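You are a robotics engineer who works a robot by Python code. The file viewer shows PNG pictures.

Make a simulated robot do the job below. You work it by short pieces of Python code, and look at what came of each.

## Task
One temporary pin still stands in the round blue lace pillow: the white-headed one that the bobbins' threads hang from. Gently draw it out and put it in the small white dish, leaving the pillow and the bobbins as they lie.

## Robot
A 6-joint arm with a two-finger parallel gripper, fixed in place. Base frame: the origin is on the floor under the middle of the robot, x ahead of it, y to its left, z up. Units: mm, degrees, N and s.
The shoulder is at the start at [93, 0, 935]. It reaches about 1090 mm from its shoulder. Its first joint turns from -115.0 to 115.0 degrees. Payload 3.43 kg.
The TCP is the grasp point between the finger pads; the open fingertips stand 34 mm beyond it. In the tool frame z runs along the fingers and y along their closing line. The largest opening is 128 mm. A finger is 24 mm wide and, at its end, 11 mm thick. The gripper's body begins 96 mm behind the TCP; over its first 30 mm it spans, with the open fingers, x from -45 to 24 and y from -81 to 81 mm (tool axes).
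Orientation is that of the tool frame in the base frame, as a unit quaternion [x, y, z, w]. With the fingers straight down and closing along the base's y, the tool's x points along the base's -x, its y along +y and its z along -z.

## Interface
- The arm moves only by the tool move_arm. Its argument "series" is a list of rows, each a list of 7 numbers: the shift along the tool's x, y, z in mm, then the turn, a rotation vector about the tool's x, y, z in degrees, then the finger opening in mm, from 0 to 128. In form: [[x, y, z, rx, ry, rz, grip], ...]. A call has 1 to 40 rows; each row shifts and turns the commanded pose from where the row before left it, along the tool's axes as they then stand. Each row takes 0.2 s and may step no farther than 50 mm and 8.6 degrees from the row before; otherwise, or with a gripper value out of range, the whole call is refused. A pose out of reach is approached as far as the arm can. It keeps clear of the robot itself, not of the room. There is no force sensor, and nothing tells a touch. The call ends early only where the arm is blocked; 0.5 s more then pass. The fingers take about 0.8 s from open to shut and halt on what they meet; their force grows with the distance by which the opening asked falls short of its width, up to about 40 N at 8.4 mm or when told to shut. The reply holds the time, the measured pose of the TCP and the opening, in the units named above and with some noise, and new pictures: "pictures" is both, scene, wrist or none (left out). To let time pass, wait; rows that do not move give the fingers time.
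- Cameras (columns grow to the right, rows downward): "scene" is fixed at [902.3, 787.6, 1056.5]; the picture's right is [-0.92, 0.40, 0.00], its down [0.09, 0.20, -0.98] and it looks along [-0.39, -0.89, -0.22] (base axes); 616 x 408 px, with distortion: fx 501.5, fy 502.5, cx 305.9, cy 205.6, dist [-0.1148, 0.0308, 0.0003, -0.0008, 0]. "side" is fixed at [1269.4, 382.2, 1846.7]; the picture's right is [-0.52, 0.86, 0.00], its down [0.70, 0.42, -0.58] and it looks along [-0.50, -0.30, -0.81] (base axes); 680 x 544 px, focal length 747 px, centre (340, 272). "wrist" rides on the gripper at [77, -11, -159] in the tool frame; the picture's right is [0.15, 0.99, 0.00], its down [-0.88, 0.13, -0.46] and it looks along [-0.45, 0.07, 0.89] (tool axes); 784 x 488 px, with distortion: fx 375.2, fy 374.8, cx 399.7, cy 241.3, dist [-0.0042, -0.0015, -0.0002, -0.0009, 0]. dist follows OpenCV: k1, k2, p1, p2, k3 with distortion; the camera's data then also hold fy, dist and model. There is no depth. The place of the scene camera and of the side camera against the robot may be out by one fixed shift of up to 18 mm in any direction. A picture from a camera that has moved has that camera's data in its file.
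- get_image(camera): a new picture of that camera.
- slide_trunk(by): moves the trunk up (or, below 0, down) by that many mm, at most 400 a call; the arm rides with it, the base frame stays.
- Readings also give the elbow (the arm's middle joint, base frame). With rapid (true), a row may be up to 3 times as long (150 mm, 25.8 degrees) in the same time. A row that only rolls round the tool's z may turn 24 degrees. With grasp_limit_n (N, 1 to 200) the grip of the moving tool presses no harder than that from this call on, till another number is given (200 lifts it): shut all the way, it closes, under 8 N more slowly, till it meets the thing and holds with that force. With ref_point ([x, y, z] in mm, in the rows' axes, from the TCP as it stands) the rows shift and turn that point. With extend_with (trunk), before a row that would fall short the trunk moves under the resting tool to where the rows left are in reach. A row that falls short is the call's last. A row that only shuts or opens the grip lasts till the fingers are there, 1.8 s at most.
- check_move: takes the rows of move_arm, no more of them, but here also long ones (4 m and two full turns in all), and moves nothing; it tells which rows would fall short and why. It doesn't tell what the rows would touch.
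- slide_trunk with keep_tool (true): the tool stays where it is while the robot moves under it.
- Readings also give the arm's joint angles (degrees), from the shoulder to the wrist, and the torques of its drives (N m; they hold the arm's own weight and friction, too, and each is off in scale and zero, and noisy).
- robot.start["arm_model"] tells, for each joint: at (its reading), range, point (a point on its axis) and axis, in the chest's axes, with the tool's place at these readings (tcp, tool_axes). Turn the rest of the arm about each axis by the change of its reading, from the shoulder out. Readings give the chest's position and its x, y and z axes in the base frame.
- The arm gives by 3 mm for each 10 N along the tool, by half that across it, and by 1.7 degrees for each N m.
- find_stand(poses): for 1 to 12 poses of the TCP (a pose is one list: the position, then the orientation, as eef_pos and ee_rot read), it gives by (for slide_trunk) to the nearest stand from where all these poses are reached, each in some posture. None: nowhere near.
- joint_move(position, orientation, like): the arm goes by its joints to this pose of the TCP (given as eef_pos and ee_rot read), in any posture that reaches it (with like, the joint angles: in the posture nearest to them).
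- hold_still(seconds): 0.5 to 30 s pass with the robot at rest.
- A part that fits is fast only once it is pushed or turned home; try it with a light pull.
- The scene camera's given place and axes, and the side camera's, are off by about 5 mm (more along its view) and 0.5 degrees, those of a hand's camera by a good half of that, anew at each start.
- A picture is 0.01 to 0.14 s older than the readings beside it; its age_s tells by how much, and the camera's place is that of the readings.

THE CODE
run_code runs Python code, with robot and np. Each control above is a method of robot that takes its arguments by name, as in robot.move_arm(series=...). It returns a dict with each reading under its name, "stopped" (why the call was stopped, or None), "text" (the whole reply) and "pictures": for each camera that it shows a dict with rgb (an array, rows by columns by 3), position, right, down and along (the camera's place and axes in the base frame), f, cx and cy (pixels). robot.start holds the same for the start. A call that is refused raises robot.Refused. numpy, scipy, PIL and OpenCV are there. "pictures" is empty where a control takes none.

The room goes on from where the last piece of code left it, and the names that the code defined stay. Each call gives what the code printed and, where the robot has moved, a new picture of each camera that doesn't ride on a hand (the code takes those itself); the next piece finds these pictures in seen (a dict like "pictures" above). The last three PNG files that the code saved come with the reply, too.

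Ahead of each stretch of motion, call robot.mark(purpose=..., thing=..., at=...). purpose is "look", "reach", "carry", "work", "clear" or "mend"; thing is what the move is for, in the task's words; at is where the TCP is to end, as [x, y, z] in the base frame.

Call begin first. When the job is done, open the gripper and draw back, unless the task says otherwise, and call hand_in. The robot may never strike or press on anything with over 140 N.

Request:
begin()

```text
The code runs in /workdir/runs/start0.
time_s: 0.0
eef_pos: [445.3, 310.7, 1061.0]
ee_rot: [0.0, 1.0, 0.0, 0.0]
opening: 128.1
joint angles: [-41.5, 1.3, 0.0, 100.0, 0.0, 78.7, 41.5]
joint torques: [-1.86, -14.78, -0.48, -12.32, 0.03, 0.1, 0.0]
elbow: [129.7, 33.1, 1353.6]
trunk travel left (down, up): [-450.0, 340.0]
chest position: [91.6, -0.4, 935.8]
chest axes: [[1.0, 0.0, 0.0], [0.0, 1.0, -0.0001], [0.0, 0.0001, 1.0]]
at 0 s; pictures: scene, side
```

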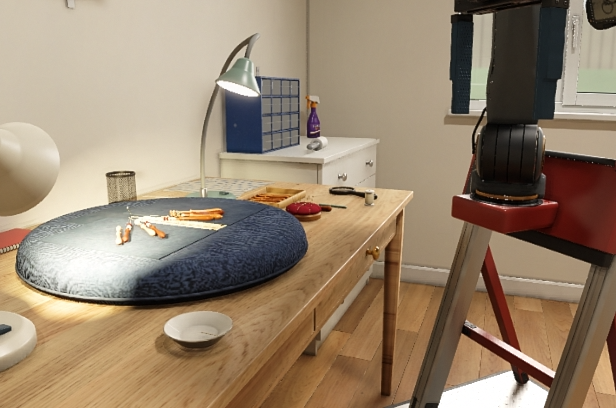

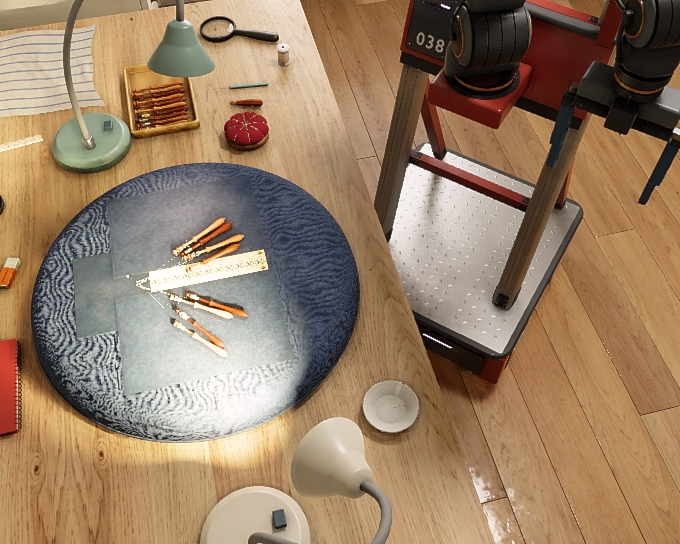

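```python
import cv2, json
from PIL import Image
print(robot.start.keys())
print({k:v for k,v in robot.start.items() if k not in ('pictures','text')})
P={}
for c in ['scene','side','wrist']:
    r=robot.get_image(camera=c)
    p=r['pictures'][c]; P[c]=p
    print(c,{k:v for k,v in p.items() if k!='rgb'},p['rgb'].shape)
def crop(p,box,s,name):
    im=Image.fromarray(p['rgb'] if isinstance(p,dict) else p).crop(box)
    im=im.resize((int(im.width*s),int(im.height*s)),Image.BICUBIC); im.save(name)
crop(P['scene'],(90,180,250,260),7,'a.png')
crop(P['side'],(100,220,280,360),6,'b.png')
Image.fromarray(P['wrist']['rgb']).save('c.png')
```

```text
dict_keys(['stopped', 'text', 'time_s', 'eef_pos', 'ee_rot', 'opening', 'joint angles', 'joint torques', 'elbow', 'trunk travel left (down, up)', 'chest position', 'chest axes', 'pictures', 'arm_model'])
{'stopped': None, 'time_s': 0.0, 'eef_pos': [445.3, 310.7, 1061.0], 'ee_rot': [0.0, 1.0, 0.0, 0.0], 'opening': 128.1, 'joint angles': [-41.5, 1.3, 0.0, 100.0, 0.0, 78.7, 41.5], 'joint torques': [-1.86, -14.78, -0.48, -12.32, 0.03, 0.1, 0.0], 'elbow': [129.7, 33.1, 1353.6], 'trunk travel left (down, up)': [-450.0, 340.0], 'chest position': [91.6, -0.4, 935.8], 'chest axes': [[1.0, 0.0, 0.0], [0.0, 1.0, -0.0001], [0.0, 0.0001, 1.0]], 'arm_model': {'at': [-41.53, 1.27, 0.0, 99.99, 0.0, 78.74, 41.53], 'range': [[-112.0, 112.0], [-18.0, 155.0], [0.0, 0.0], [2.0, 147.0], [-164.0, 164.0], [-115.0, 115.0], [-172.0, 172.0]], 'point': [[0.0, -0.1, -99.9], [0.0, -0.1, 0.1], [2.1, 1.8, 126.0], [37.7, 33.3, 419.0], [142.3, 126.0, 433.1], [352.1, 311.7, 377.3], [352.1, 311.7, 307.3]], 'axis': [[0.0, 0.0001, -1.0], [-0.663, 0.7487, 0.0], [0.0, 0.0, 0.0], [-0.663, 0.7487, 0.0], [0.7342, 0.6502, -0.1952], [-0.663, 0.7486, 0.0], [0.0001, 0.0001, -1.0]],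 'slides': [False, False, False, False, False, False, False], 'tcp': [352.1, 311.7, 126.3], 'tool_axes': [[-1.0, 0.0, -0.0001], [0.0, 1.0, 0.0001], [0.0001, 0.0001, -1.0]]}}
scene {'position': array([ 902.3,  787.6, 1056.5]), 'right': array([-0.9173,  0.3982,  0.    ]), 'down': array([ 0.0875,  0.2016, -0.9755]), 'along': array([-0.3885, -0.8948, -0.2198]), 'f': 501.5, 'cx': 305.9, 'cy': 205.6, 'fy': 502.5, 'dist': array([-0.1148,  0.0308,  0.0003, -0.0008,  0.    ]), 'model': 'radial', 'age_s': 0.046} (408, 616, 3)
side {'position': array([1269.4,  382.2, 1846.7]), 'right': array([-0.5155,  0.8569,  0.    ]), 'down': array([ 0.6959,  0.4186, -0.5835]), 'along': array([-0.5   , -0.3008, -0.8121]), 'f': 747.3, 'cx': 340.0, 'cy': 272.0, 'age_s': 0.046} (544, 680, 3)
wrist {'position': array([ 367.8,  300.7, 1219.9]), 'right': array([-1.449e-01,  9.894e-01, -4.000e-04]), 'down': array([0.8808, 0.1292, 0.4554]), 'along': array([ 0.4507,  0.0656, -0.8902]), 'f': 375.2, 'cx': 399.7, 'cy': 241.3, 'fy': 374.8, 'dist': array([-0.0042, -0.0015, -0.0002, -0.0009,  0.    ]), 'model': 'radial', 'age_s': 0.033} (488, 784, 3)
at 0 s; pictures: a.png, b.png, c.png
```

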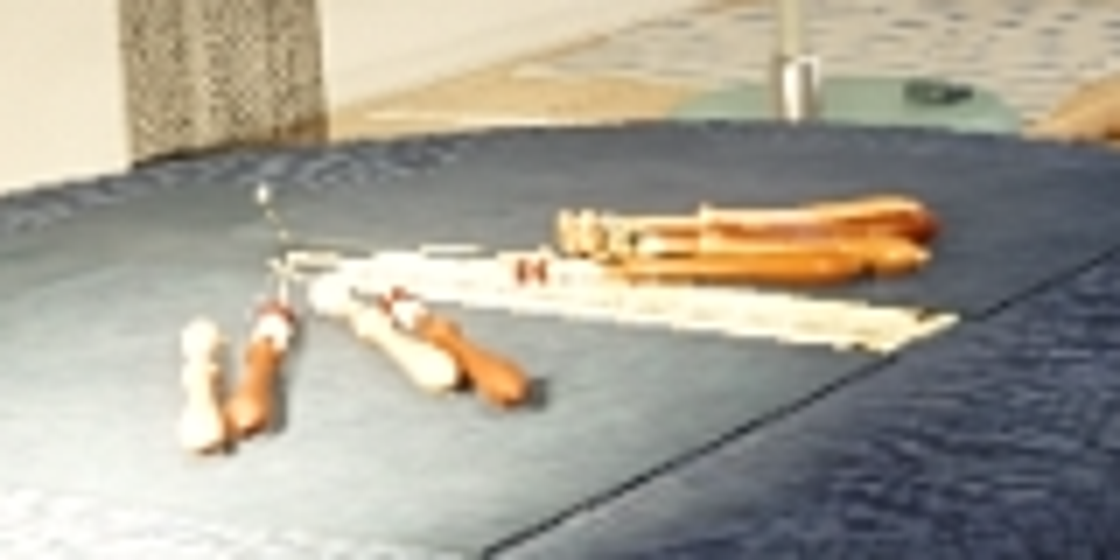

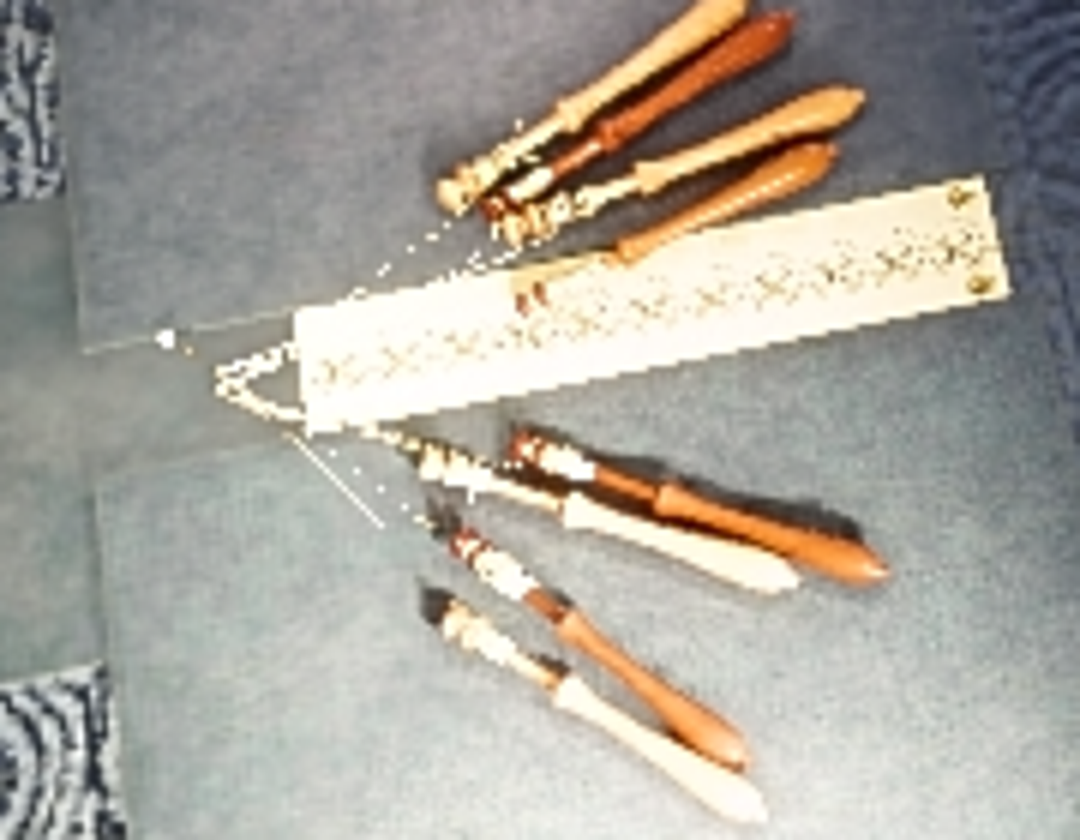

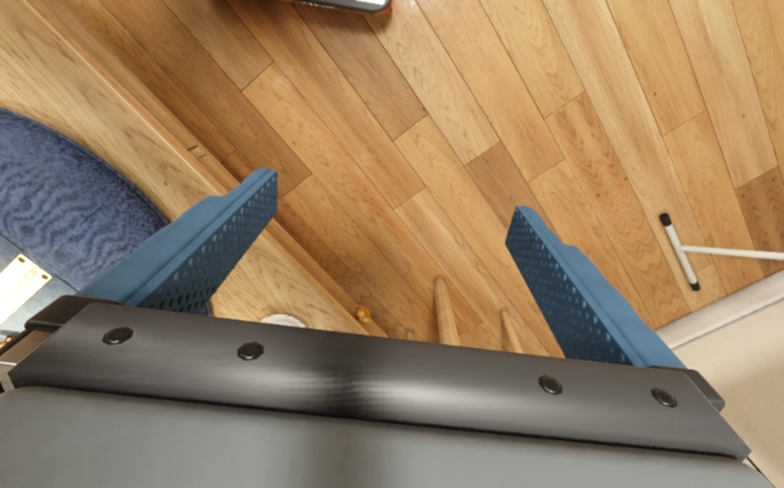

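```python
from scipy.spatial.transform import Rotation as Rot
def KD(p):
    K=np.array([[p['f'],0,p['cx']],[0,p.get('fy',p['f']),p['cy']],[0,0,1.]])
    return K,np.array(p.get('dist',np.zeros(5)),float)
def ray(p,uv):
    K,D=KD(p)
    n=cv2.undistortPoints(np.array([[uv]],float),K,D)[0,0]
    d=n[0]*p['right']+n[1]*p['down']+p['along']
    return np.array(p['position'],float),d/np.linalg.norm(d)
def proj(p,X):
    K,D=KD(p)
    M=np.array([p['right'],p['down'],p['along']])
    Xc=(np.atleast_2d(X)-p['position'])@M.T
    return cv2.projectPoints(Xc.astype(float),np.zeros(3),np.zeros(3),K,D)[0][:,0,:].squeeze()
def tri(*obs):
    A=np.zeros((3,3));b=np.zeros(3);R=[]
    for p,uv in obs:
        o,d=ray(p,uv);M=np.eye(3)-np.outer(d,d);A+=M;b+=M@o;R.append((M,o))
    X=np.linalg.solve(A,b)
    return X.round(1),[round(float(np.linalg.norm(M@(X-o))),1) for M,o in R]
def onz(p,uv,z):
    o,d=ray(p,uv);return (o+d*(z-o[2])/d[2]).round(1)
sc,sd=P['scene'],P['side']
print('head',tri((sc,(127.1,206.9)),(sd,(127.2,275.8))))
print('base',tri((sc,(130.6,217)),(sd,(136.5,283))))
print('dish',tri((sc,(198,325)),(sd,(391,406))))
print('card corner',tri((sc,(226.5,225)),(sd,(263.5,249))))
print('card corner',tri((sc,(217,230)),(sd,(268,269))))
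print('green shade top',tri((sc,(244,58)),(sd,(180,22))))
print('green shade rim',tri((sc,(238,88)),(sd,(181,62))))
print('pincushion',tri((sc,(304,205)),(sd,(246,125))))
print('spool',tri((sc,(369,192)),(sd,(283,47))))
crop(sc,(0,100,320,400),3.5,'a.png')
crop(sd,(180,360,460,544),4,'b.png')
crop(sd,(0,0,340,272),3,'c.png')
```

```text
head (array([ 838.1, -294.9,  827.1]), [5.6, 5.6])
base (array([ 833. , -284.9,  807.1]), [5.7, 5.7])
dish (array([790. , 185.4, 765.2]), [4.3, 4.3])
card corner (array([ 662.6, -142.5,  807. ]), [5.9, 5.9])
card corner (array([ 691.2, -112. ,  806.4]), [3.4, 3.4])
green shade top (array([ 562.2, -333.5, 1138. ]), [5.9, 5.9])
green shade rim (array([ 576.9, -334.7, 1071.6]), [6.3, 6.3])
pincushion (array([ 399.4, -370.1,  777. ]), [6.1, 6.1])
spool (array([ 161.1, -440.4,  781.8]), [9.8, 9.8])
at 0 s; pictures: a.png, b.png, c.png
```

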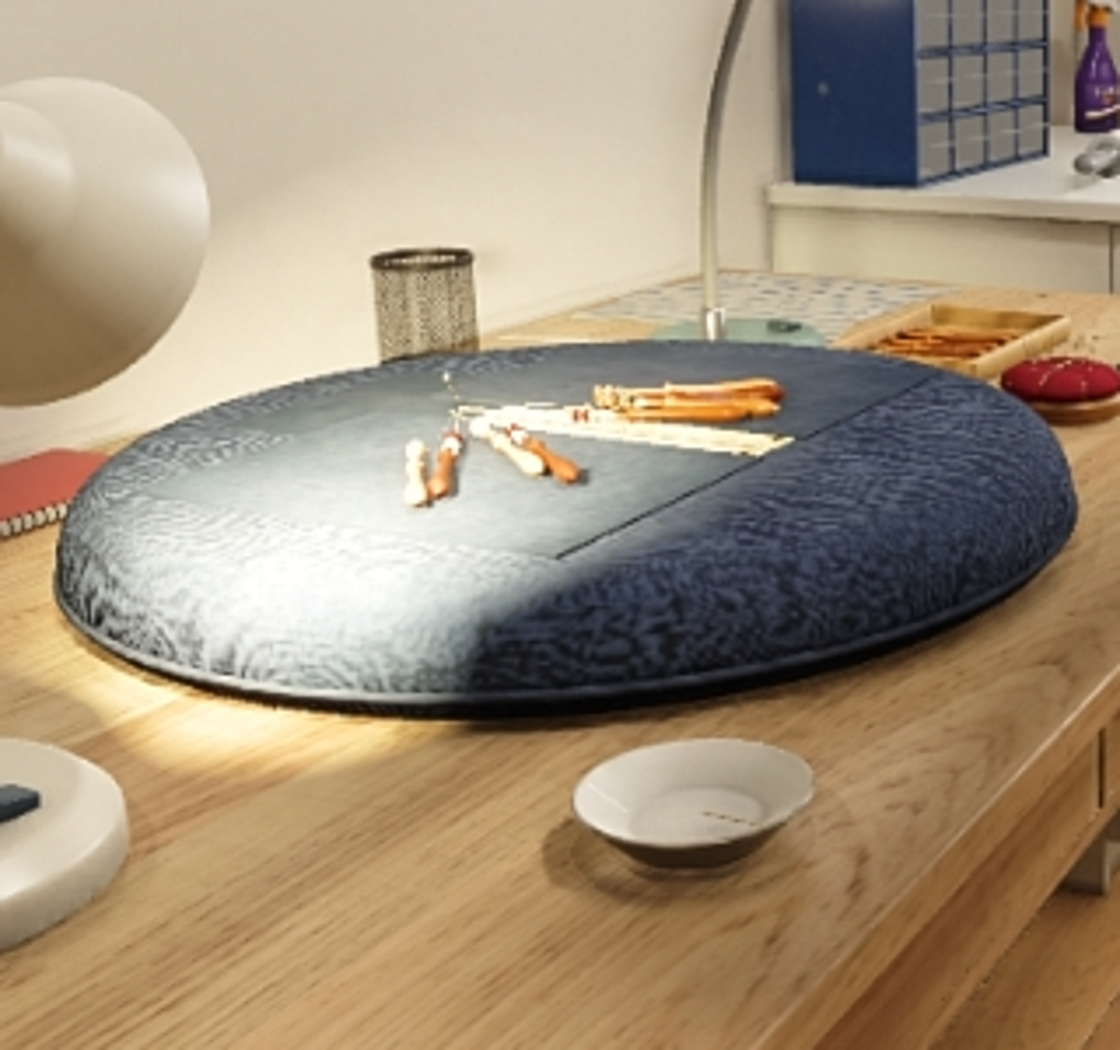

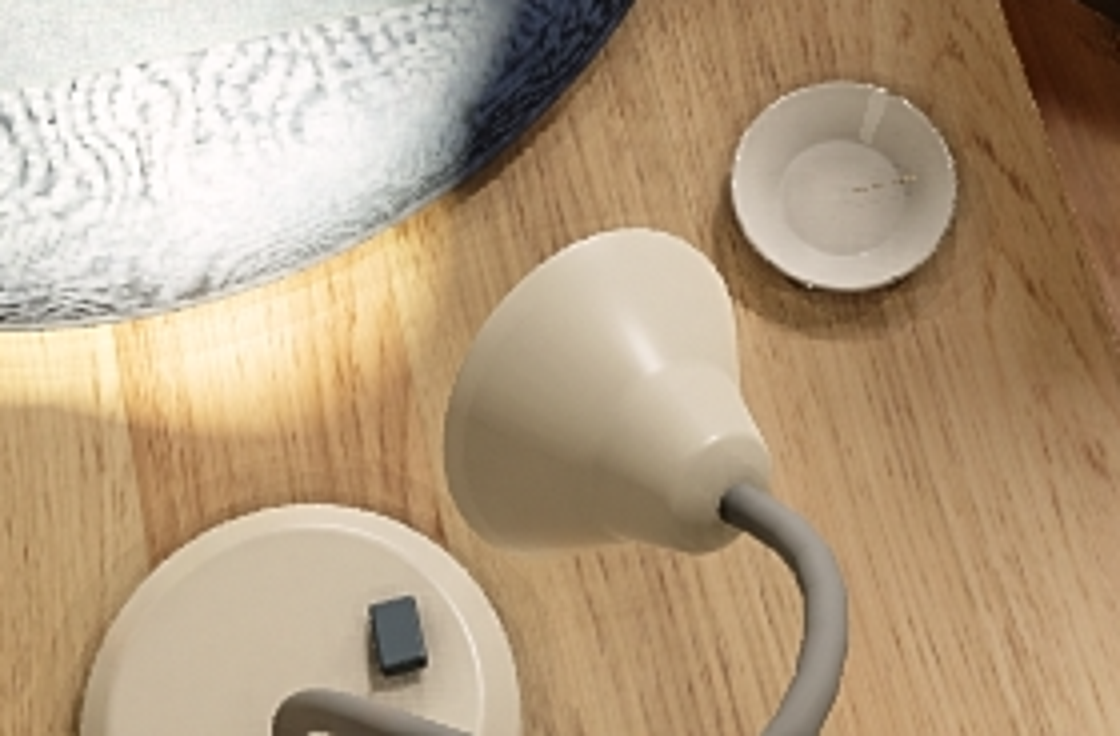

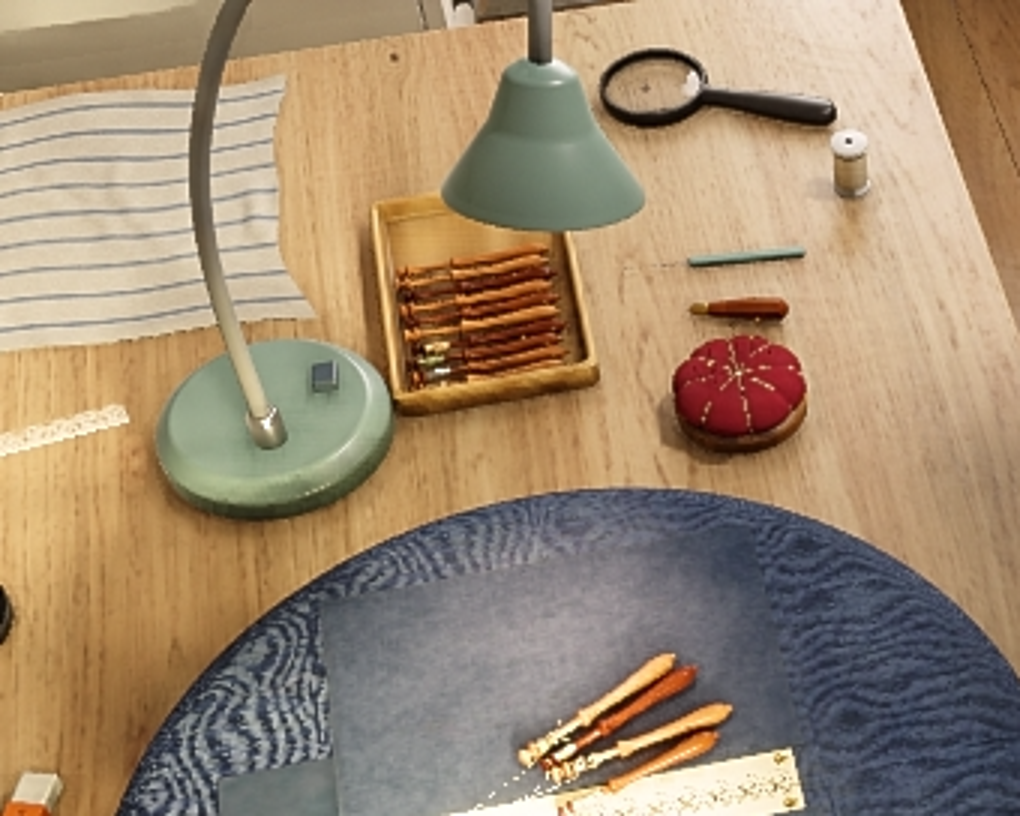

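```python
def avg(cam,n=8):
    ims=[];p=None
    for i in range(n):
        p=robot.get_image(camera=cam)['pictures'][cam]; ims.append(p['rgb'].astype(float))
    q=dict(p); q['rgb']=np.clip(np.mean(ims,0),0,255).astype(np.uint8); q['fl']=np.mean(ims,0); return q
sc=avg('scene'); sd=avg('side')
print('white shade centre',tri((sc,(14,168)),(sd,(326,456))))
print('white shade neck', [onz(sd,(362,485),z) for z in (1000,1050,1100)])
print('green base',tri((sc,(203,192)),(sd,(88,143))))
for uv in [(255,36),(240,45),(225,68),(212,100),(205,130)]:
    o,d=ray(sc,uv)
    # vertical plane through base and shade
    b=tri((sc,(203,192)),(sd,(88,143)))[0]; s=np.array([562.2,-333.5,1138])
    n=np.cross(s-b,[0,0,1]); t=(b-o)@n/(d@n); print(uv,(o+t*d).round(0))
print('shade rim',[onz(sd,uv,1072) for uv in [(147,64),(215,65),(181,76)]])
print('dish rim', [onz(sd,uv,768) for uv in [(362.7,406),(419,406),(391,380),(391,433)]])
print('dish rim sc', [onz(sc,uv,768) for uv in [(163.5,328),(232.5,323),(200,311),(197,341)]])
print('dish pin',tri((sc,(215,334.5)),(sd,(408,404.5))),tri((sc,(201,332)),(sd,(393,407.5))))
crop(sc,(115,198,145,226),30,'a.png')
crop(sd,(118,266,154,296),28,'b.png')
crop(sc,(400,0,616,240),4,'c.png')
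```

```text
white shade centre (array([983.1, 189.4, 982.5]), [2.0, 2.0])
white shade neck [array([ 995.2,  247. , 1000. ]), array([1011.4,  255. , 1050. ]), array([1027.6,  262.9, 1100. ])]
green base (array([ 611. , -603. ,  785.7]), [6.2, 6.2])
(255, 36) [ 554. -291. 1179.]
(240, 45) [ 568. -363. 1166.]
(225, 68) [ 583. -446. 1118.]
(212, 100) [ 598. -531. 1040.]
(205, 130) [ 608. -585.  958.]
shade rim [array([ 601. , -379.3, 1072. ]), array([ 547. , -284.8, 1072. ]), array([ 596.1, -314.7, 1072. ])]
dish rim [array([809.5, 147.2, 768. ]), array([763.8, 223.2, 768. ]), array([746.4, 163.4, 768. ]), array([826.3, 207.2, 768. ])]
dish rim sc [array([838.2, 187.1, 768. ]), array([753.1, 206.2, 768. ]), array([784.3, 153.6, 768. ]), array([805.6, 237.2, 768. ])]
dish pin (array([771.9, 206.1, 758.5]), [5.3, 5.3]) (array([786.8, 187.7, 755.8]), [4.6, 4.6])
at 0 s; pictures: a.png, b.png, c.png
```

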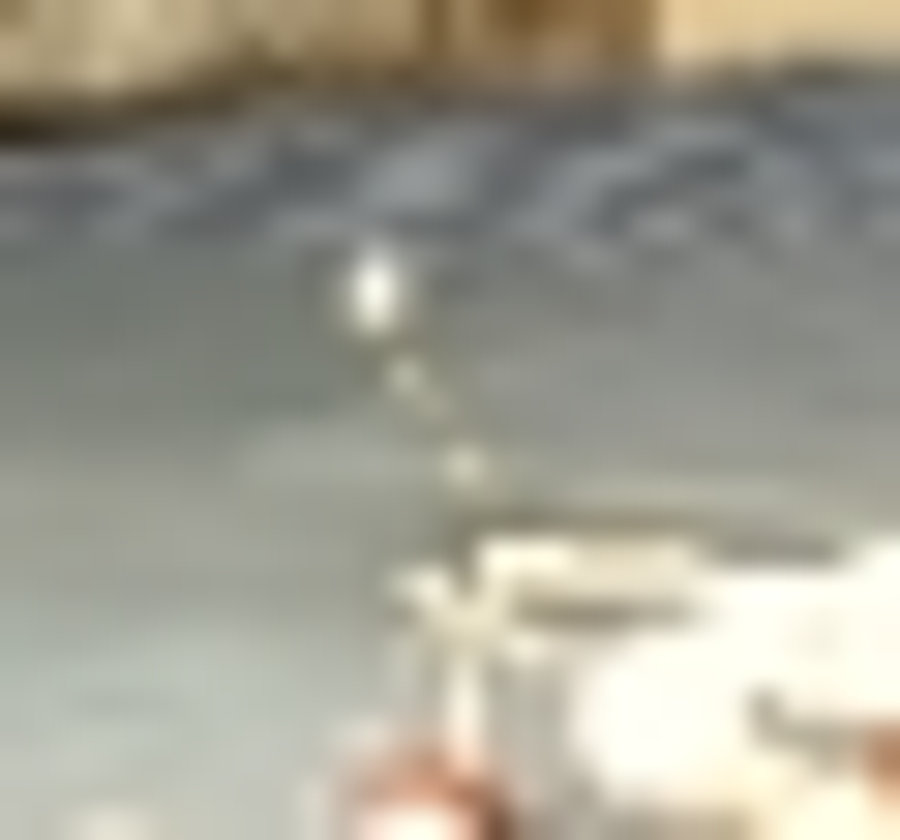

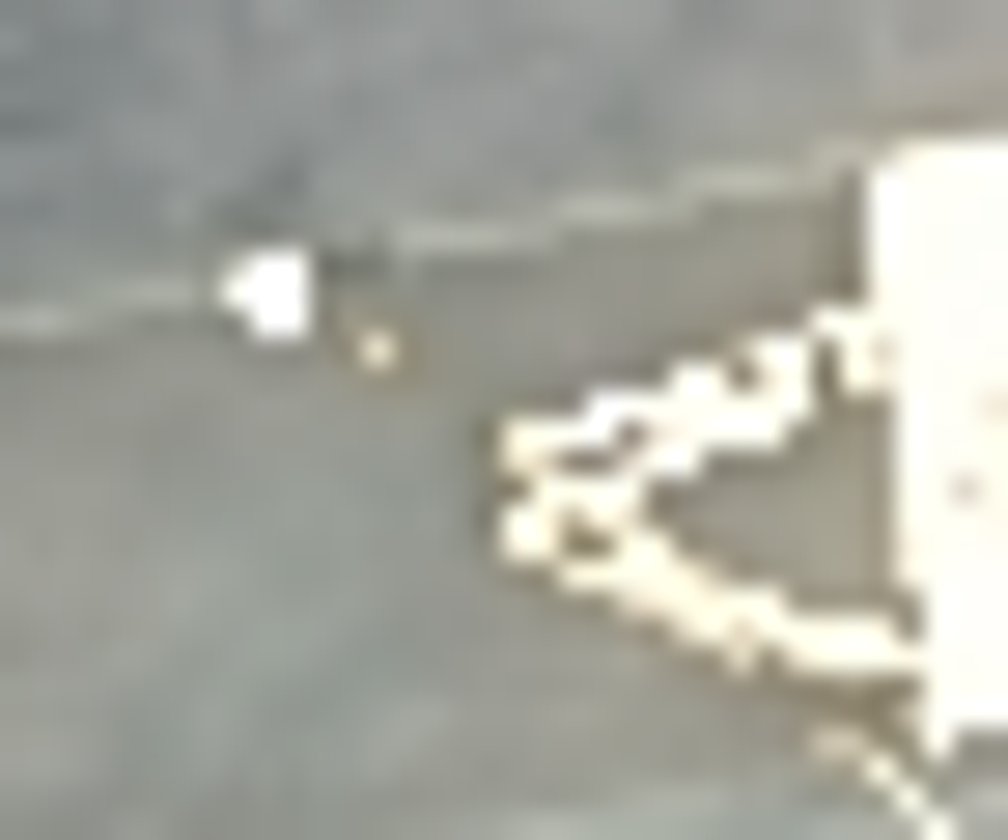

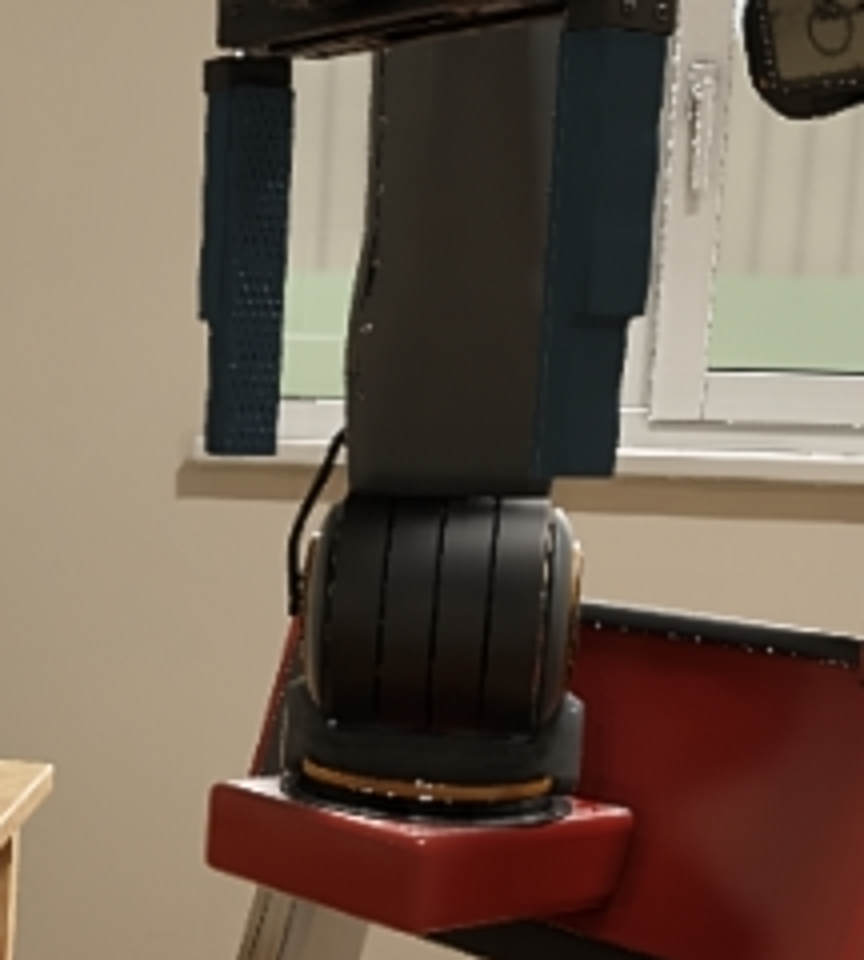

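```python
def plane(p,a,b):
    n=np.cross(ray(p,a)[1],ray(p,b)[1]);return n/np.linalg.norm(n)
n1=plane(sc,(127.0,207.2),(131.3,216)); n2=plane(sd,(127.2,276),(136.6,281.4))
u=np.cross(n1,n2);u/=np.linalg.norm(u)*np.sign(u[2]);print('pin axis',u,np.degrees(np.arccos(u[2])),np.degrees(np.arctan2(u[1],u[0])))
a=(onz(sd,(149.3,271.5),806)+onz(sd,(151.3,292),806))/2;b=(onz(sd,(263.5,249),806)+onz(sd,(268,269),806))/2
print('card axis',a,b,np.degrees(np.arctan2(*(a-b)[[1,0]])))
R0=Rot.from_quat([0,1,0,0])
def ori(yaw,tilt):
    # tilt>0: fingers point forward (along yaw direction), wrist toward the bobbins
    return Rot.from_euler('z',yaw,degrees=True)*Rot.from_euler('y',-tilt,degrees=True)*R0
def skeleton(p,R,zs=935.8):
    M=R.as_matrix();w=p-251*M[:,2];s=np.array([91.6,-0.4,zs]);v=w-s;r=np.hypot(*v[:2]);D=np.linalg.norm(v)
    el=np.arctan2(v[2],r)+np.arccos(min(1,D/2/422));h=np.r_[v[:2]/r,0]
    e=s+422*(np.cos(el)*h+np.sin(el)*np.array([0,0,1]))
    pts=[(e+(w-e)*t,50) for t in np.linspace(0,1,25)]+[(s+(e-s)*t,60) for t in np.linspace(0,1,15)]
    pts+=[(w+M[:,2]*t,50) for t in np.linspace(0,130,8)]
    pts+=[(p+M@np.array([-10,y,-115]),38) for y in np.linspace(-75,75,9)]+[(p+M@np.array([77,-11,-159]),40)]
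    return pts,D
G=[np.array([572+55*np.cos(t),-333+55*np.sin(t),1072]) for t in np.linspace(0,6.28,24)]+[np.array([562+22*np.cos(t),-333+22*np.sin(t),1135]) for t in np.linspace(0,6.28,12)]+[np.array([554,-287,1180.]),np.array([556,-300,1160.])]
Wc=np.array([983,189,982.]); 
def clear(p,R):
    pts,D=skeleton(np.array(p,float),R)
    return round(min(np.linalg.norm(q-g)-r for q,r in pts for g in G)),round(min(np.linalg.norm(q-Wc)-r-70 for q,r in pts)),round(D)
H=np.array([838.,-295,827])
for tilt in (0,10,15,20):
    R=ori(-45,tilt);z=R.as_matrix()[:,2]
    print(tilt,z.round(2),[clear(H-z*(28+d),R) for d in (0,50,100,150)], clear(H-z*28+u*50,R))
for yaw,tilt in [(-45,15),(-45,0),(-45,-15),(-60,-25),(-75,-25),(-90,-30),(0,15)]:
    R=ori(yaw,tilt);z=R.as_matrix()[:,2]
    print('dish',yaw,tilt,clear(np.array([790,185,780])-z*28,R),clear(np.array([790,185,880])-z*28,R))
```

```text
pin axis [ 0.28098799 -0.64495224  0.71069146] 44.708797677226656 -66.45856480504243
card axis [ 812.1 -269.1  806. ] [ 671.15 -128.25  806.  ] -44.97966792863449
0 [ 0.  0. -1.] [(38, 338, 820), (49, 340, 832), (43, 347, 847), (51, 359, 864)] (12, 368, 853)
10 [ 0.12 -0.12 -0.98] [(63, 325, 776), (63, 322, 781), (68, 325, 788), (80, 333, 799)] (49, 354, 808)
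15 [ 0.18 -0.18 -0.97] [(70, 319, 754), (72, 313, 755), (80, 314, 758), (83, 321, 766)] (52, 347, 786)
20 [ 0.24 -0.24 -0.94] [(75, 313, 732), (81, 306, 729), (73, 305, 729), (69, 309, 732)] (57, 340, 764)
dish -45 15 (371, 76, 698) (377, 70, 722)
dish -45 0 (339, 43, 733) (344, 37, 756)
dish -45 -15 (307, 19, 770) (309, 5, 791)
dish -60 -25 (283, 16, 768) (286, -8, 787)
dish -75 -25 (280, 30, 739) (281, 9, 758)
dish -90 -30 (265, 59, 705) (267, 38, 724)
dish 0 15 (357, 119, 663) (360, 115, 687)
at 0 s; pictures: none, as the robot has not moved
```

```python
from scipy.spatial.transform import Slerp
cmd={'p':np.array(robot.start['eef_pos'],float),'R':Rot.from_quat(robot.start['ee_rot']),'g':128.}
def rows_from(poses,start=None):
    p,R=(start or cmd)['p'].copy(),(start or cmd)['R'];rows=[]
    for q,S,g in poses:
        rows.append([*map(float,R.inv().apply(q-p)),*map(float,(R.inv()*S).as_rotvec(degrees=True)),float(g)]);p,R=q,S
    return rows
def ease(t): return 0.5-0.5*np.cos(np.pi*t)
def path(p1,R1=None,g1=None,n=10,via=None):
    p0,Ra,g0=cmd['p'],cmd['R'],cmd['g'];p1=np.array(p1,float);R1=Ra if R1 is None else R1;g1=g0 if g1 is None else g1
    sl=Slerp([0,1],Rot.concatenate([Ra,R1]));out=[]
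    for i in range(1,n+1):
        s=ease(i/n)
        q=p0+(p1-p0)*s if via is None else (1-s)**2*p0+2*s*(1-s)*np.array(via,float)+s*s*p1
        out.append((q,sl(min(s,1)),g0+(g1-g0)*s))
    return out
LOG=[]
def run(poses,**kw):
    r=robot.move_arm(series=rows_from(poses),**kw)
    cmd.update(p=poses[-1][0],R=poses[-1][1],g=poses[-1][2])
    print('t',r['time_s'],'stopped',r['stopped'],'pos',r['eef_pos'],'cmd',cmd['p'].round(1),'rot err',(cmd['R'].inv()*Rot.from_quat(r['ee_rot'])).as_rotvec(degrees=True).round(2),'open',r['opening'],'elbow',r['elbow'],'tq',r['joint torques'])
    LOG.append(r);return r
w0=P['wrist'];Rs=Rot.from_quat(robot.start['ee_rot'])
camT={k:Rs.inv().apply(w0[k]) for k in ('right','down','along')};camT['position']=Rs.inv().apply(w0['position']-np.array(robot.start['eef_pos']))
print(camT)
def vcam(p,R):
    q=dict(w0)
    for k in ('right','down','along'): q[k]=R.apply(camT[k])
    q['position']=np.array(p)+R.apply(camT['position']);return q
Rg=ori(-45,15);zg=Rg.as_matrix()[:,2]
A=np.array([775,-215,950.])
print(proj(vcam(A,Rg),[H,[833,-285,807]]))
ps=path(A,Rg,30,n=23,via=(640,20,1040))
print([clear(q,R) for q,R,g in ps][::2])
rw=rows_from(ps);print(np.abs(np.linalg.norm(np.array(rw)[:,:3],axis=1)).max())
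print(robot.check_move(series=rw)['text'])
```

```text
{'right': array([1.449e-01, 9.894e-01, 4.000e-04]), 'down': array([-0.8808,  0.1292, -0.4554]), 'along': array([-0.4507,  0.0656,  0.8902]), 'position': array([  77.5,  -10. , -158.9])}
[[374.32894769 227.42690881]
 [381.20030976 205.16055957]]
[(465, 455, 602), (465, 443, 598), (426, 418, 593), (368, 375, 590), (303, 322, 594), (236, 277, 605), (172, 248, 624), (121, 239, 647), (87, 246, 670), (70, 261, 690), (65, 273, 703), (65, 278, 708)]
43.22698302204499
every row is in reach
at 0 s; pictures: scene, side
```

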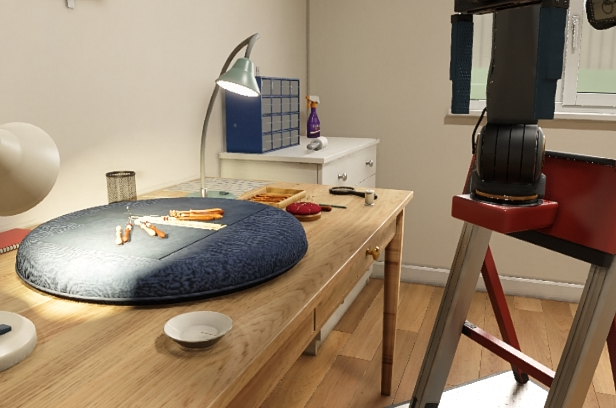

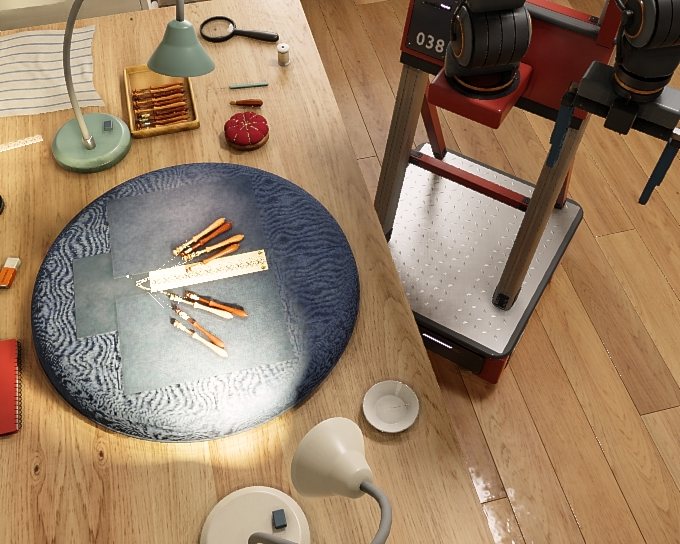

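```python
robot.mark(purpose="reach",thing="white-headed pin",at=[833,-290,854])
r=run(path(A,Rg,44,n=23,via=(640,20,1040)))
w1=avg('wrist',6)
Image.fromarray(w1['rgb']).save('a.png')
c=proj(w1,H).astype(int);print(c,{k:v for k,v in w1.items() if k not in('rgb','fl')})
crop(w1,(c[0]-50,c[1]-60,c[0]+60,c[1]+40),9,'b.png')
```

```text
t 5.2 stopped None pos [774.6, -212.0, 951.1] cmd [ 775. -215.  950.] rot err [-0.09 -0.01  0.22] open 49.1 elbow [329.8, -61.8, 1278.3] tq [-0.99, -27.23, -0.46, -12.17, -0.07, -0.08, -0.01]
[376 228] {'position': array([ 683.8, -140.7, 1083.9]), 'right': array([ 0.6013,  0.7981, -0.0375]), 'down': array([ 0.6091, -0.4275,  0.6681]), 'along': array([ 0.5173, -0.4246, -0.7431]), 'f': 375.2, 'cx': 399.7, 'cy': 241.3, 'fy': 374.8, 'dist': array([-0.0042, -0.0015, -0.0002, -0.0009,  0.    ]), 'model': 'radial', 'age_s': 0.036}
at 5 s; pictures: scene, side, a.png, b.png
```

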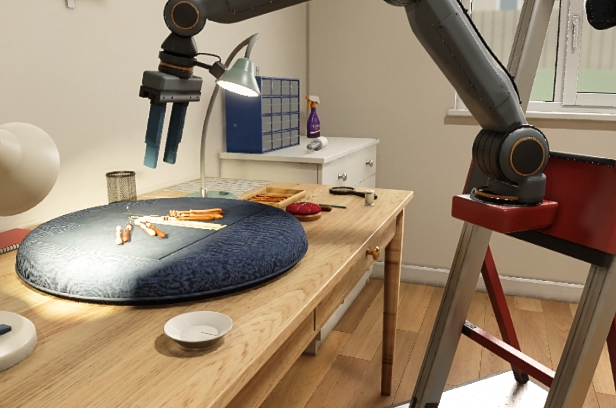

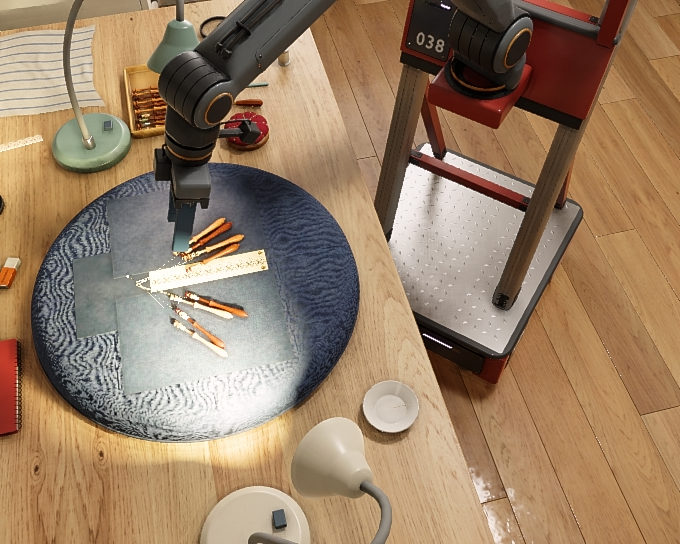

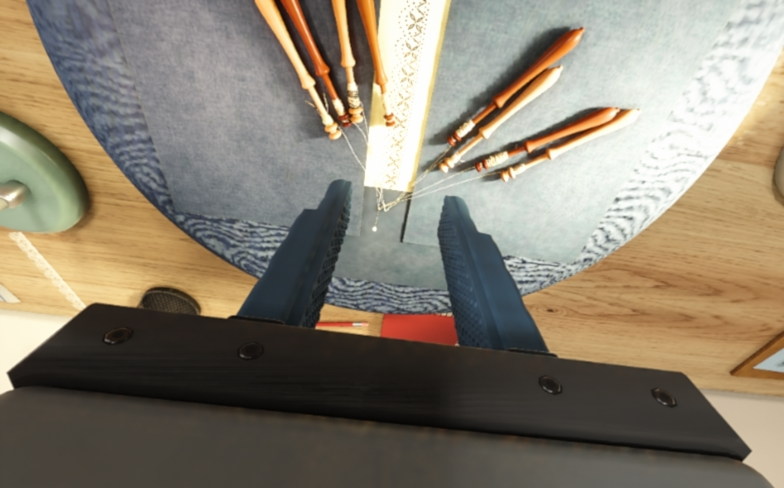

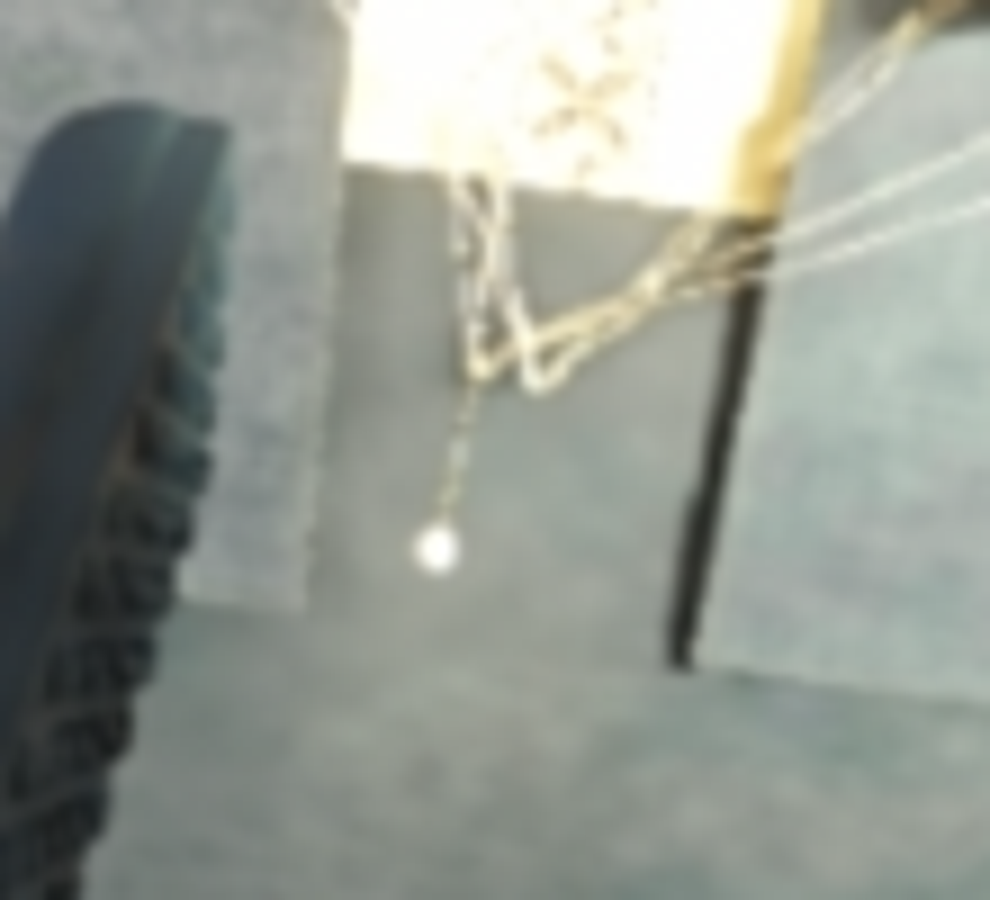

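```python
def wshot(n=8):
    ims=[];ps=[];rs=[]
    for i in range(n):
        r=robot.get_image(camera='wrist');p=r['pictures']['wrist'];ims.append(p['rgb'].astype(float));ps.append(p);rs.append(r)
    q=dict(p);q['fl']=np.mean(ims,0);q['rgb']=q['fl'].round().astype(np.uint8)
    for k in ('position','right','down','along'): q[k]=np.mean([p[k] for p in ps],0)
    if 'eef_pos' in r:
        q['tcp']=np.mean([r['eef_pos'] for r in rs],0);q['R']=Rot.from_quat([r['ee_rot'] for r in rs]).mean();q['open']=np.mean([r['opening'] for r in rs])
        print('tcp',q['tcp'].round(2),np.std([r['eef_pos'] for r in rs],0).round(2),'open',q['open'],'rot err',(cmd['R'].inv()*q['R']).as_rotvec(degrees=True).round(2),'t',rs[0]['time_s'],r['time_s'])
    else: print(r.keys(),r['text'])
    return q
w1=wshot()
print(w1['position'])
def blob(p,uv,rad=4):
    g=p['fl'].mean(2);x,y=int(round(uv[0])),int(round(uv[1]));s=g[y-rad:y+rad+1,x-rad:x+rad+1]
    bg=np.median(s);m=np.clip(s-(bg+0.35*(s.max()-bg)),0,None);Y,X=np.mgrid[y-rad:y+rad+1,x-rad:x+rad+1]
    return np.array([(m*X).sum(),(m*Y).sum()])/m.sum()
h1=blob(w1,(374,228.5),5);print(h1)
print('head',tri((w1,h1),(sc,(127.0,207.2))),tri((w1,h1),(sd,(127.2,276))))
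b1=(378.6,208.8)
print('base',tri((w1,b1),(sc,(131.3,216))),tri((w1,b1),(sd,(136.6,281.4))))
n3=plane(w1,h1,b1)
for n in (n1,n2):
    u=np.cross(n,n3);u/=np.linalg.norm(u)*np.sign(u[2]);print('pin axis',u,np.degrees(np.arccos(u[2])),np.degrees(np.arctan2(u[1],u[0])))
crop(w1,(355,190,405,240),18,'a.png')
```

```text
dict_keys(['stopped', 'text', 'taken', 'pictures']) taken
[ 683.8 -140.7 1083.9]
[374.14429359 228.48058726]
head (array([ 841.9, -300.9,  821.9]), [1.5, 1.5]) (array([ 834.2, -293.7,  831.7]), [0.3, 0.3])
base (array([ 835.5, -292.4,  804.4]), [0.9, 0.9]) (array([ 827.8, -284.4,  815.9]), [1.2, 1.2])
pin axis [ 0.32217153 -0.44612915  0.83496963] 33.38732370745407 -54.16512070664963
pin axis [ 0.33235089 -0.45711075  0.82498039] 34.413496365726324 -53.98027531104594
at 5 s; pictures: a.png
```

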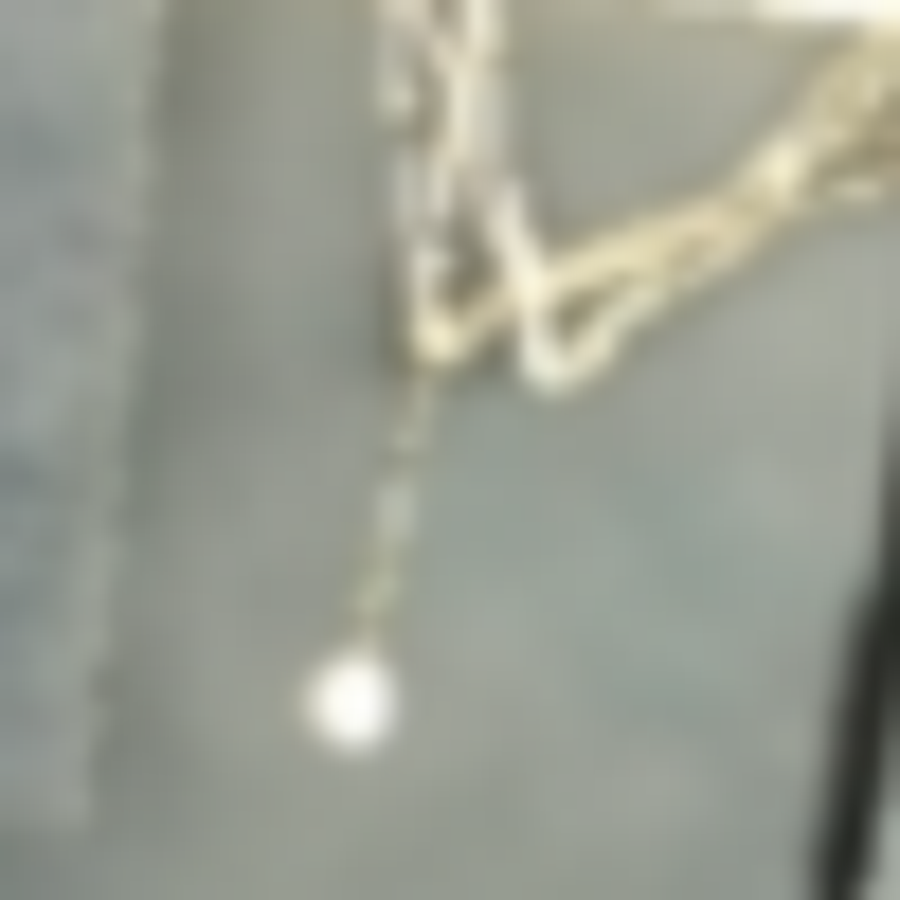

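```python
def tcp_of(p):
    Mc=np.array([p['right'],p['down'],p['along']]).T;Mt=np.array([camT['right'],camT['down'],camT['along']]).T
    R=Rot.from_matrix(Mc@np.linalg.inv(Mt));return p['position']-R.apply(camT['position']),R
print(tcp_of(w1)[0])
Rg=ori(-53,15);zg=Rg.as_matrix()[:,2]
H=np.array([838,-297,827.])
B=H-zg*(34+35)
ps=path(B,Rg,16,n=10,via=B-zg*45+np.array([-8,10,0]))
print([clear(q,R)[0] for q,R,g in ps])
robot.mark(purpose="reach",thing="white-headed pin",at=[834,-291,855])
r=run(ps+[ps[-1]])
def wshot(n=8):
    ims=[];ps=[]
    for i in range(n):
        p=robot.get_image(camera='wrist')['pictures']['wrist'];ims.append(p['rgb'].astype(float));ps.append(p)
    q=dict(p);q['fl']=np.mean(ims,0);q['rgb']=q['fl'].round().astype(np.uint8)
    for k in ('position','right','down','along'): q[k]=np.mean([p[k] for p in ps],0)
    q['tcp'],q['R']=tcp_of(q)
    print('tcp',q['tcp'].round(2),np.std([p['position'] for p in ps],0).round(2),'rot err',(cmd['R'].inv()*q['R']).as_rotvec(degrees=True).round(2))
    return q
w2=wshot()
Image.fromarray(w2['rgb']).save('a.png')
c=proj(w2,H).astype(int);print(c)
crop(w2,(345,130,455,230),9,'b.png')
```

```text
[ 772.89677884 -215.67868851  950.50052373]
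[65, 67, 70, 75, 81, 85, 81, 79, 77, 77]
t 7.9 stopped None pos [827.1, -281.4, 893.4] cmd [ 827.3 -282.7  893.6] rot err [0.03 0.1  0.07] open 16.1 elbow [392.3, -100.9, 1214.9] tq [-1.34, -33.09, -0.72, -11.31, -0.1, -0.19, 0.05]
tcp [ 826.75 -283.72  894.17] [0. 0. 0.] rot err [-0.01  0.1   0.02]
[399 186]
at 8 s; pictures: scene, side, a.png, b.png
```

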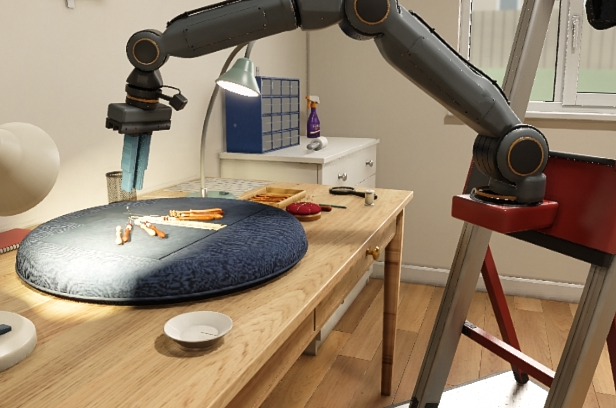

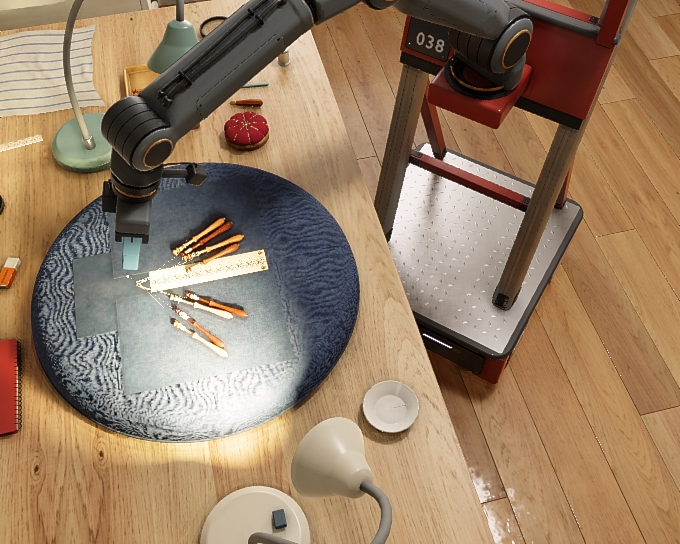

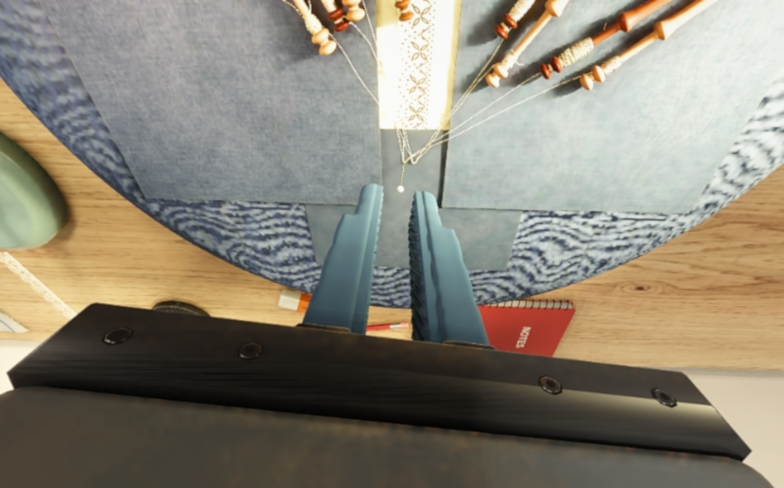

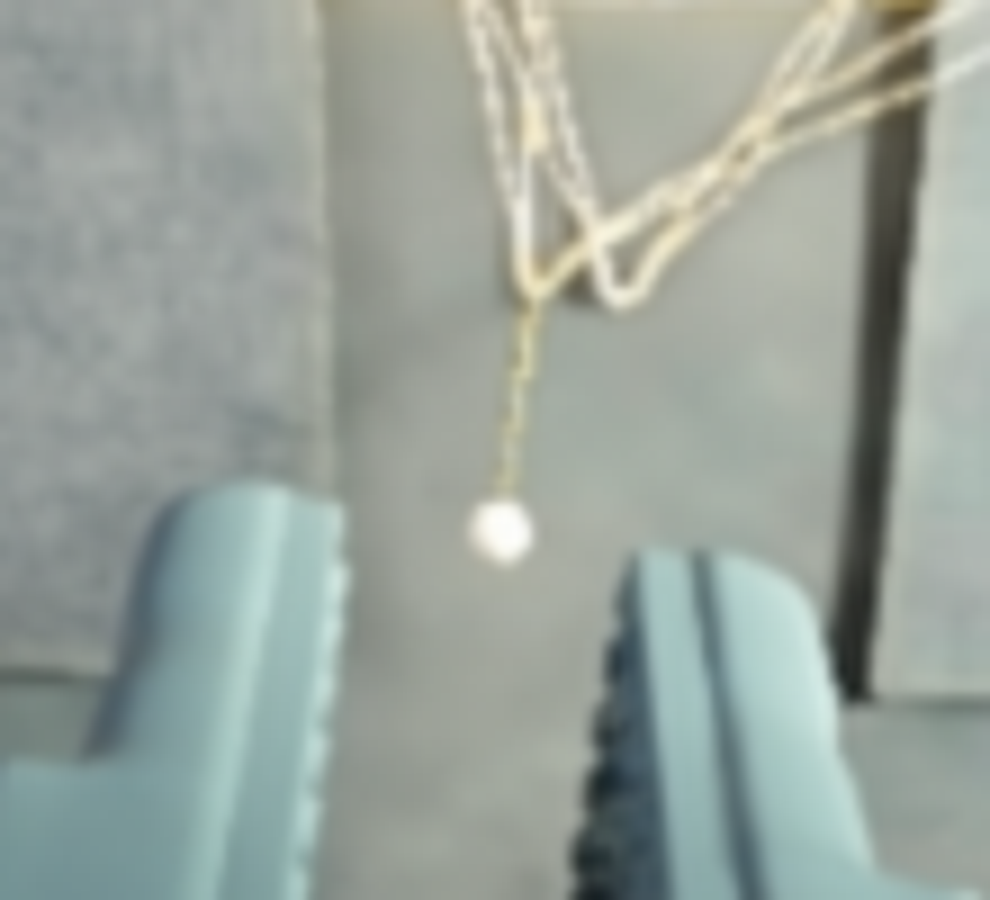

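```python
h2=blob(w2,(400.3,188.6),6);print(h2)
b2=(345+533/9-.5,130+292/9-.5)
b1=(355+432/18-.5,190+350/18-.5)
Hh=tri((w1,h1),(w2,h2));Bb=tri((w1,b1),(w2,b2));print(Hh,Bb)
v=Hh[0]-Bb[0];print(v,np.linalg.norm(v),np.degrees(np.arccos(v[2]/np.linalg.norm(v))),np.degrees(np.arctan2(v[1],v[0])))
print('card c',tri((w1,(363.8,185.5)),(w2,(380,128.5))))
tc=vcam(np.zeros(3),Rot.identity())
for o in (128,44,16):
    print(o,proj(tc,[[12,-o/2,34],[12,o/2,34],[-12,-o/2,34],[-12,o/2,34]]).round(1).tolist())
print('head in tool',w2['R'].inv().apply(Hh[0]-w2['tcp']))
w0=P['wrist']
def tile(items,name,s):
    ims=[Image.fromarray(p['rgb']).crop(b).resize(((b[2]-b[0])*s,(b[3]-b[1])*s),Image.BICUBIC) for p,b in items]
    W=sum(i.width for i in ims);im=Image.new('RGB',(W,max(i.height for i in ims)));x=0
    for i in ims: im.paste(i,(x,0));x+=i.width
    im.save(name)
tile([(w0,(245,160,295,230)),(w0,(495,195,545,265))],'a.png',12)
tile([(w1,(320,170,370,240)),(w1,(425,185,475,255))],'b.png',12)
sc2=avg('scene');sd2=avg('side')
tile([(sc2,(105,165,155,230)),(sd2,(105,235,155,300))],'c.png',12)
```

```text
[400.50513818 188.41215086]
(array([ 844.4, -303.6,  815.3]), [0.5, 0.5]) (array([ 838. , -294.9,  798.5]), [0.5, 0.5])
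[ 6.4 -8.7 16.8] 19.972230721679512 32.73634344695674 -53.66060367083003
card c (array([ 810.2, -289.5,  797.4]), [0.6, 0.6])
128 [[280.4, 170.9], [515.7, 203.9], [280.3, 212.5], [503.9, 242.2]]
44 [[359.8, 182.0], [440.7, 193.4], [355.7, 222.6], [432.6, 232.8]]
16 [[385.8, 185.7], [415.3, 189.8], [380.4, 225.8], [408.4, 229.5]]
head in tool [-5.33078934  2.1162298  83.03033566]
at 8 s; pictures: a.png, b.png, c.png
```

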